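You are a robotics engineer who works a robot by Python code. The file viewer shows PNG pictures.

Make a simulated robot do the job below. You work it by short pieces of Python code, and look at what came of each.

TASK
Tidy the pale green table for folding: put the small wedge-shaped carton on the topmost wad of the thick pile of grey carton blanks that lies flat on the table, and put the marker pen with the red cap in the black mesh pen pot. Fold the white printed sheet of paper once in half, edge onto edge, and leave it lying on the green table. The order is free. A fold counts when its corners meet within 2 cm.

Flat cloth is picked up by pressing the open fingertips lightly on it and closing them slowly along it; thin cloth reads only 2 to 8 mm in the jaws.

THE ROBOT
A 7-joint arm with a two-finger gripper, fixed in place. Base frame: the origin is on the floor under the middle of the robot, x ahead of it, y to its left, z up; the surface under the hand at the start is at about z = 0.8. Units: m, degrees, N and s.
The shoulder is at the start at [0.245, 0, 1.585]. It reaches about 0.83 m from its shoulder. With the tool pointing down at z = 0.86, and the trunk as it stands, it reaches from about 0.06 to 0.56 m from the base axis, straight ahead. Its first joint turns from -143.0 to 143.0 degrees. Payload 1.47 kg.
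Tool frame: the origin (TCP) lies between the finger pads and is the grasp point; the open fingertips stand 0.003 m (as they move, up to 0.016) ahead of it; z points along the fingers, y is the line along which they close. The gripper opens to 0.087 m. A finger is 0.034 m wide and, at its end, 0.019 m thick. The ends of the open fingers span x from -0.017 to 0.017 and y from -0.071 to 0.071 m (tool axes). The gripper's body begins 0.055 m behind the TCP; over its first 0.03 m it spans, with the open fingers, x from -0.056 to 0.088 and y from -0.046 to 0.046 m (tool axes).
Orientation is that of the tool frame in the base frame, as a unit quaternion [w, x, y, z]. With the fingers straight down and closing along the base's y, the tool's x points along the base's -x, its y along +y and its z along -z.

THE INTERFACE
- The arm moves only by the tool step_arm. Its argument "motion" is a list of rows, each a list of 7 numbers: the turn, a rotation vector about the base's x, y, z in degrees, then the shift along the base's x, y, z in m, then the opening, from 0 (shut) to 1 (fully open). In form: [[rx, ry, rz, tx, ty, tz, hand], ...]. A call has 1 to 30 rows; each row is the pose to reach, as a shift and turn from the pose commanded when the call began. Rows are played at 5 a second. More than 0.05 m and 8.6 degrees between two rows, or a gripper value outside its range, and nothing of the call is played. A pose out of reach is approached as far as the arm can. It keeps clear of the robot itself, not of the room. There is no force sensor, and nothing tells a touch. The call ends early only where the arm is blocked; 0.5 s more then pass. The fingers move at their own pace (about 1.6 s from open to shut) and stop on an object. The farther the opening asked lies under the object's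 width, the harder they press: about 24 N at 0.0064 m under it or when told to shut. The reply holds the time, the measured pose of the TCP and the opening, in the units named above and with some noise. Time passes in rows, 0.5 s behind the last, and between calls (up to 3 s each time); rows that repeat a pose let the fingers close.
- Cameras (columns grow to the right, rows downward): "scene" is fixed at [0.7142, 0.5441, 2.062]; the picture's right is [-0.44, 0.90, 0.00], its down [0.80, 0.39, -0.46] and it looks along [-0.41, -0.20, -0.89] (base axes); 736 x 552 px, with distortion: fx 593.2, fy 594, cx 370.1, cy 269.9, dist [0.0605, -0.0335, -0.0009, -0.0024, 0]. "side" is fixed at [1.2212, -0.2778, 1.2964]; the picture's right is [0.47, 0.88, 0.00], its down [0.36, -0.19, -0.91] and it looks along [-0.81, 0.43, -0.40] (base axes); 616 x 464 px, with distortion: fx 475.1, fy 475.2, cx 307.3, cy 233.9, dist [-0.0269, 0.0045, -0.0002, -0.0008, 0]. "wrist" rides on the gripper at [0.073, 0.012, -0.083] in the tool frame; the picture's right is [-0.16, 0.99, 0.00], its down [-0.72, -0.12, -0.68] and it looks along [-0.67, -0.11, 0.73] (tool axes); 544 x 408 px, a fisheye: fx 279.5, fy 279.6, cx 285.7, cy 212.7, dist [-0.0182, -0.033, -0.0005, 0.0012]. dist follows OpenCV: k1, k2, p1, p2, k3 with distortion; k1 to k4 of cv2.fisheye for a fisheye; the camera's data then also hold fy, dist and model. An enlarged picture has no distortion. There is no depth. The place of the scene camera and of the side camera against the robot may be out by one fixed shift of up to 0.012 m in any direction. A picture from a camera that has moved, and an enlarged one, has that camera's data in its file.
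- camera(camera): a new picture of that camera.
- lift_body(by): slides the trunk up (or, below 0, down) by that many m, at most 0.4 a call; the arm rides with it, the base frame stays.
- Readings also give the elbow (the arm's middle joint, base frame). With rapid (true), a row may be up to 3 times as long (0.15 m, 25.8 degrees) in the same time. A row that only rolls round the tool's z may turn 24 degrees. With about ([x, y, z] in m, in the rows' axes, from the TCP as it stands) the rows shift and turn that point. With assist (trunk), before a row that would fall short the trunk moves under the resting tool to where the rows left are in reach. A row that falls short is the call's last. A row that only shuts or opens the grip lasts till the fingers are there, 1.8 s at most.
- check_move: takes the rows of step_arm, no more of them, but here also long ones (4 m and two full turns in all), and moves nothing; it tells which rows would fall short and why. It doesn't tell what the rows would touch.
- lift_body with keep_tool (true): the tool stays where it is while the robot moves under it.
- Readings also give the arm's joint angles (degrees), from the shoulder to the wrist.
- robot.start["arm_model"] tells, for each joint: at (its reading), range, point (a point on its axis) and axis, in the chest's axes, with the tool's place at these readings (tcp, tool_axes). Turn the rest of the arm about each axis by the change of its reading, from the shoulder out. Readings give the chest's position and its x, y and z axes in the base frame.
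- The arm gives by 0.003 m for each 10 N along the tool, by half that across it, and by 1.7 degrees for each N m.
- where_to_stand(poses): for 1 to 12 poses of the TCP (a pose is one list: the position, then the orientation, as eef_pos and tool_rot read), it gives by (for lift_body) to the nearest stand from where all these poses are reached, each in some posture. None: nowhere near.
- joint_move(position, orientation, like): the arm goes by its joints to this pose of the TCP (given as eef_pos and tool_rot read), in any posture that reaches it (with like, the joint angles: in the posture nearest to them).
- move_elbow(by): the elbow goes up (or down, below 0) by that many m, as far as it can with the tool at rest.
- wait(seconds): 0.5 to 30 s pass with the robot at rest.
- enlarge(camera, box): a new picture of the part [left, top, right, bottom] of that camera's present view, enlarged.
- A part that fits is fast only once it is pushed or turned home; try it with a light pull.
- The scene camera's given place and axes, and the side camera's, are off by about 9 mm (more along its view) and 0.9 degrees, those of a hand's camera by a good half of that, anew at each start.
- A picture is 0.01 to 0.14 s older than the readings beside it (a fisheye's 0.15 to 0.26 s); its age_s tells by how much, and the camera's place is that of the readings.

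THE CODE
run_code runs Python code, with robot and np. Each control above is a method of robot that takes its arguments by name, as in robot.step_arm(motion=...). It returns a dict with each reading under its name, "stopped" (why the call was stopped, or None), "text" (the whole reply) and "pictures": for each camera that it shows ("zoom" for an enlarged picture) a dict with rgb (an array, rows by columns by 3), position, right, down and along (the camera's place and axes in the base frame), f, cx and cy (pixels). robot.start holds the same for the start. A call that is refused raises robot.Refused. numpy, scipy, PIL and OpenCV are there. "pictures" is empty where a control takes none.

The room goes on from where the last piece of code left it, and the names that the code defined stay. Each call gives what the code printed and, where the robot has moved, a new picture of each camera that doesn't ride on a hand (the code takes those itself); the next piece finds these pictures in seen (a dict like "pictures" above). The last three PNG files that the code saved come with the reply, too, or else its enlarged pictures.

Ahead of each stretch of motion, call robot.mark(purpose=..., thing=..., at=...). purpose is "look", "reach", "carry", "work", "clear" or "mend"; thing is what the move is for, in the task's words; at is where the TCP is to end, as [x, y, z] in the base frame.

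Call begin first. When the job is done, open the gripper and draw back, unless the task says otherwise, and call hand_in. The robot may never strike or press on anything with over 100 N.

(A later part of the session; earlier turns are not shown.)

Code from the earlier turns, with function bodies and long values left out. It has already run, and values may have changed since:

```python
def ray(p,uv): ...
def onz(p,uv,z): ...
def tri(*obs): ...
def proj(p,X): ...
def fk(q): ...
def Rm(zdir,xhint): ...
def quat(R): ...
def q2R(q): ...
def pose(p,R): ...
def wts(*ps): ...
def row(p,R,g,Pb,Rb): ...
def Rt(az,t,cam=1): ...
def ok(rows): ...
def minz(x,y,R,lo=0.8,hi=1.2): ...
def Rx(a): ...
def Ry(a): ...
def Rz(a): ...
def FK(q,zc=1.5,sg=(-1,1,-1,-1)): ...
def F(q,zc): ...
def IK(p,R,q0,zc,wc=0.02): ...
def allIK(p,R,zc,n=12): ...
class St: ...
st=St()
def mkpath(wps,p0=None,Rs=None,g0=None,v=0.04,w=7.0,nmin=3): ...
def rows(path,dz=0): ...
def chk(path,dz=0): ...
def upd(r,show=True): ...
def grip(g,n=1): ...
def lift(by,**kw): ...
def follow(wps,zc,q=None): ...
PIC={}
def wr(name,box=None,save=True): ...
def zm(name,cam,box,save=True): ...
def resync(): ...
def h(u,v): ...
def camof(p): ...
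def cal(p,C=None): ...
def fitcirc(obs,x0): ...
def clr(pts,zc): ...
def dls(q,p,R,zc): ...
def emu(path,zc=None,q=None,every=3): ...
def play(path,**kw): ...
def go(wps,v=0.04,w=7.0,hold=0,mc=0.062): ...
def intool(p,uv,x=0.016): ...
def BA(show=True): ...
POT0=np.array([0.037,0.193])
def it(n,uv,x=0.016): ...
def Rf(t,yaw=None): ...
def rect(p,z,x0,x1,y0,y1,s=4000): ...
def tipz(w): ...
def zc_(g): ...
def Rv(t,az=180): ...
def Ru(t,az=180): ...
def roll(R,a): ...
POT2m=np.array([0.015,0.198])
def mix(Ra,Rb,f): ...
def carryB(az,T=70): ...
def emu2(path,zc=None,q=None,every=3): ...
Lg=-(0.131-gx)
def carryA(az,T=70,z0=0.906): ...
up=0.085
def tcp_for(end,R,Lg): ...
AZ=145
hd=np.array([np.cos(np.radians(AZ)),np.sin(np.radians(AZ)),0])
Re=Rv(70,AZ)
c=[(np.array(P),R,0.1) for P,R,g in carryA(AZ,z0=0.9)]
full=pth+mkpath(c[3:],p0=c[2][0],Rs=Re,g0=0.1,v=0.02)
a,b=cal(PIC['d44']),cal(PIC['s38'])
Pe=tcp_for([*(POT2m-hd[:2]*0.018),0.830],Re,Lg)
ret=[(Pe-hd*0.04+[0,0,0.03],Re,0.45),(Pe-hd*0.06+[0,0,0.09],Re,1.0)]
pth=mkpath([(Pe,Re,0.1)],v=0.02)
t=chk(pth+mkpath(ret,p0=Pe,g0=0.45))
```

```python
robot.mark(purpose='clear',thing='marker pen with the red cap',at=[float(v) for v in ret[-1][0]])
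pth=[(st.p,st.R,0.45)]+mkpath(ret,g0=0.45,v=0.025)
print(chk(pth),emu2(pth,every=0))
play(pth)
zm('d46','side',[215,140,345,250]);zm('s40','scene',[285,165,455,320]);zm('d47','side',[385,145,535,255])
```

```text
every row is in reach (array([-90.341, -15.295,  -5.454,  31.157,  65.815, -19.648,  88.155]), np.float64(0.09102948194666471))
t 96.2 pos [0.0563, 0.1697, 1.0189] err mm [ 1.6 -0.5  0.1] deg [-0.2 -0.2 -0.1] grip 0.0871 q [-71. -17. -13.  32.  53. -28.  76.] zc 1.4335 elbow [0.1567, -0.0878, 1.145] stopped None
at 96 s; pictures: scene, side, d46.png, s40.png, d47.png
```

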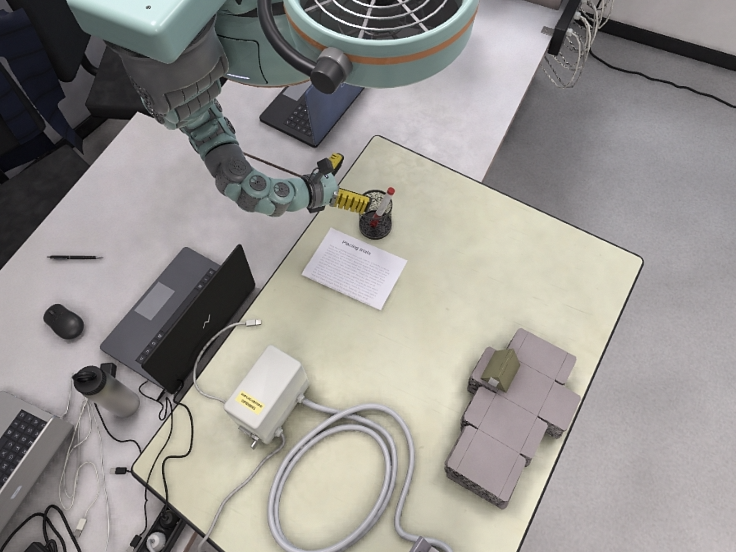

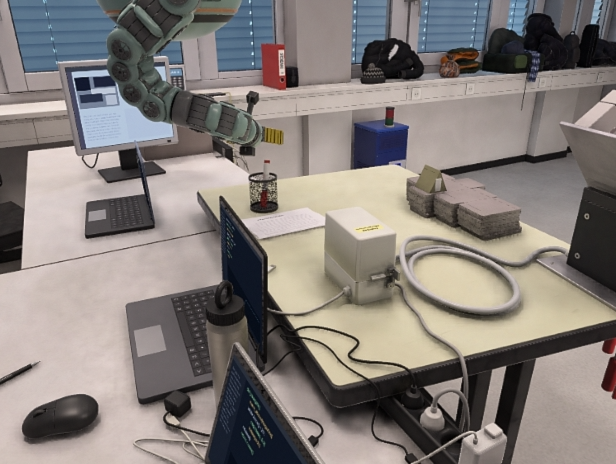

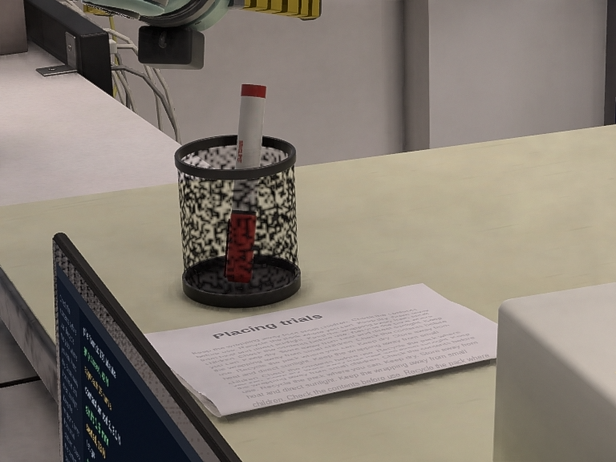

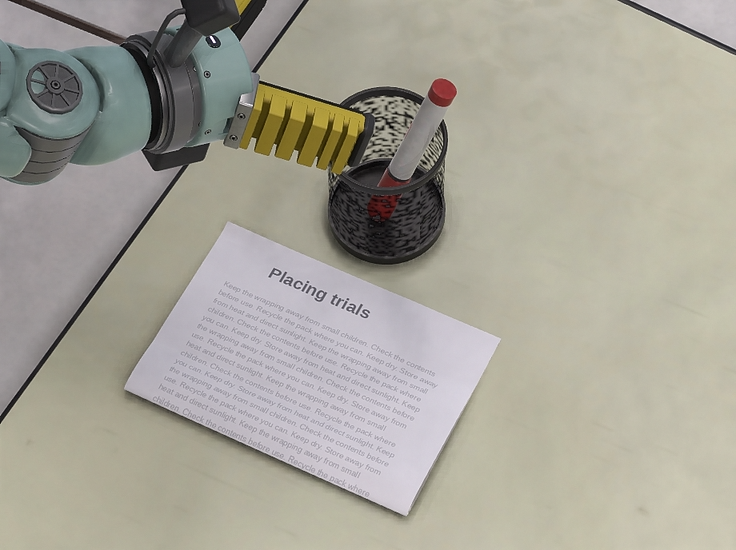

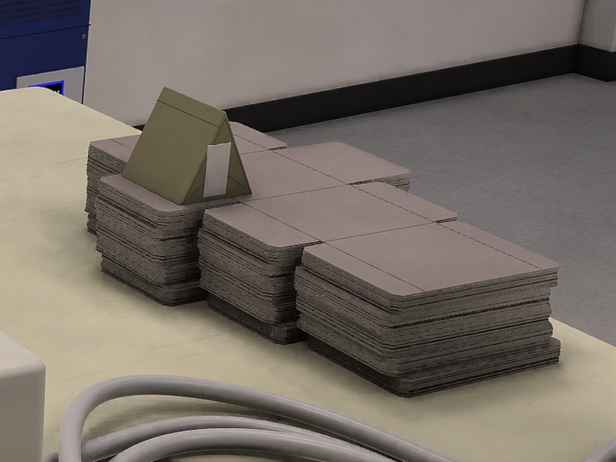

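```python
b=cal(PIC['s40'])
cs=[onz(b,uv,z) for uv,z in (((228,222),0.804),((501,338),0.804),((407,515),0.807),((124,389),0.807))]
print(np.round(cs,4),[round(float(np.linalg.norm(cs[i]-cs[(i+1)%4])),4) for i in range(4)])
pc=onz(b,(388,140),0.898);print('pot',pc,'moved',np.linalg.norm(pc[:2]-POT0).round(3))
zm('s41','scene',[392,248,420,272]);zm('s42','scene',[320,218,348,242]);
```

```text
[[0.067 0.1   0.804]
 [0.069 0.31  0.804]
 [0.215 0.309 0.807]
 [0.214 0.099 0.807]] [0.2095, 0.1465, 0.2097, 0.1473]
pot [0.014 0.199 0.898] moved 0.024
at 96 s; pictures: s41.png, s42.png
```

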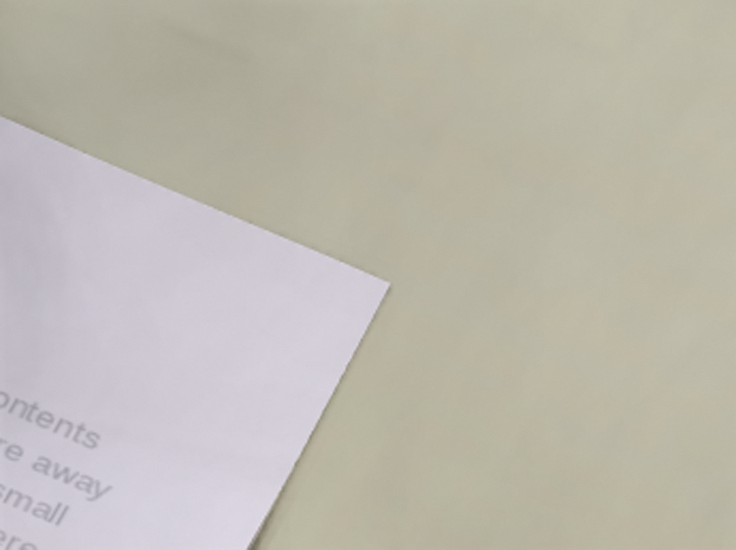

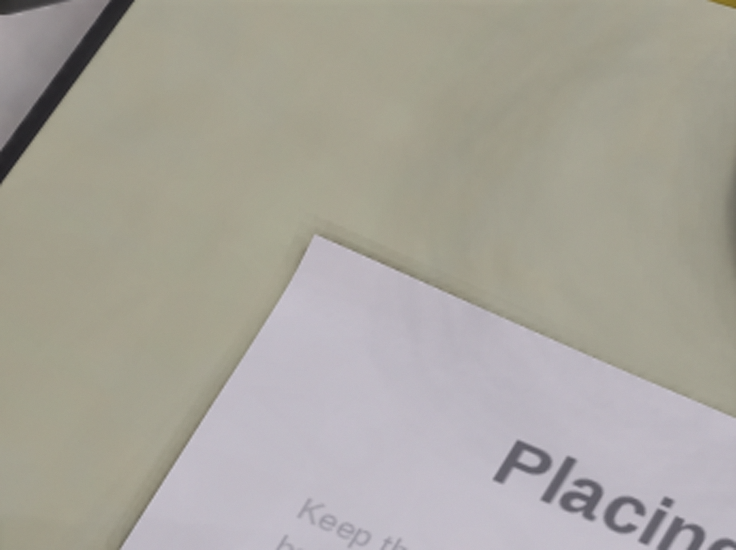

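Request:
hand_in()

```text
Handed in.
```

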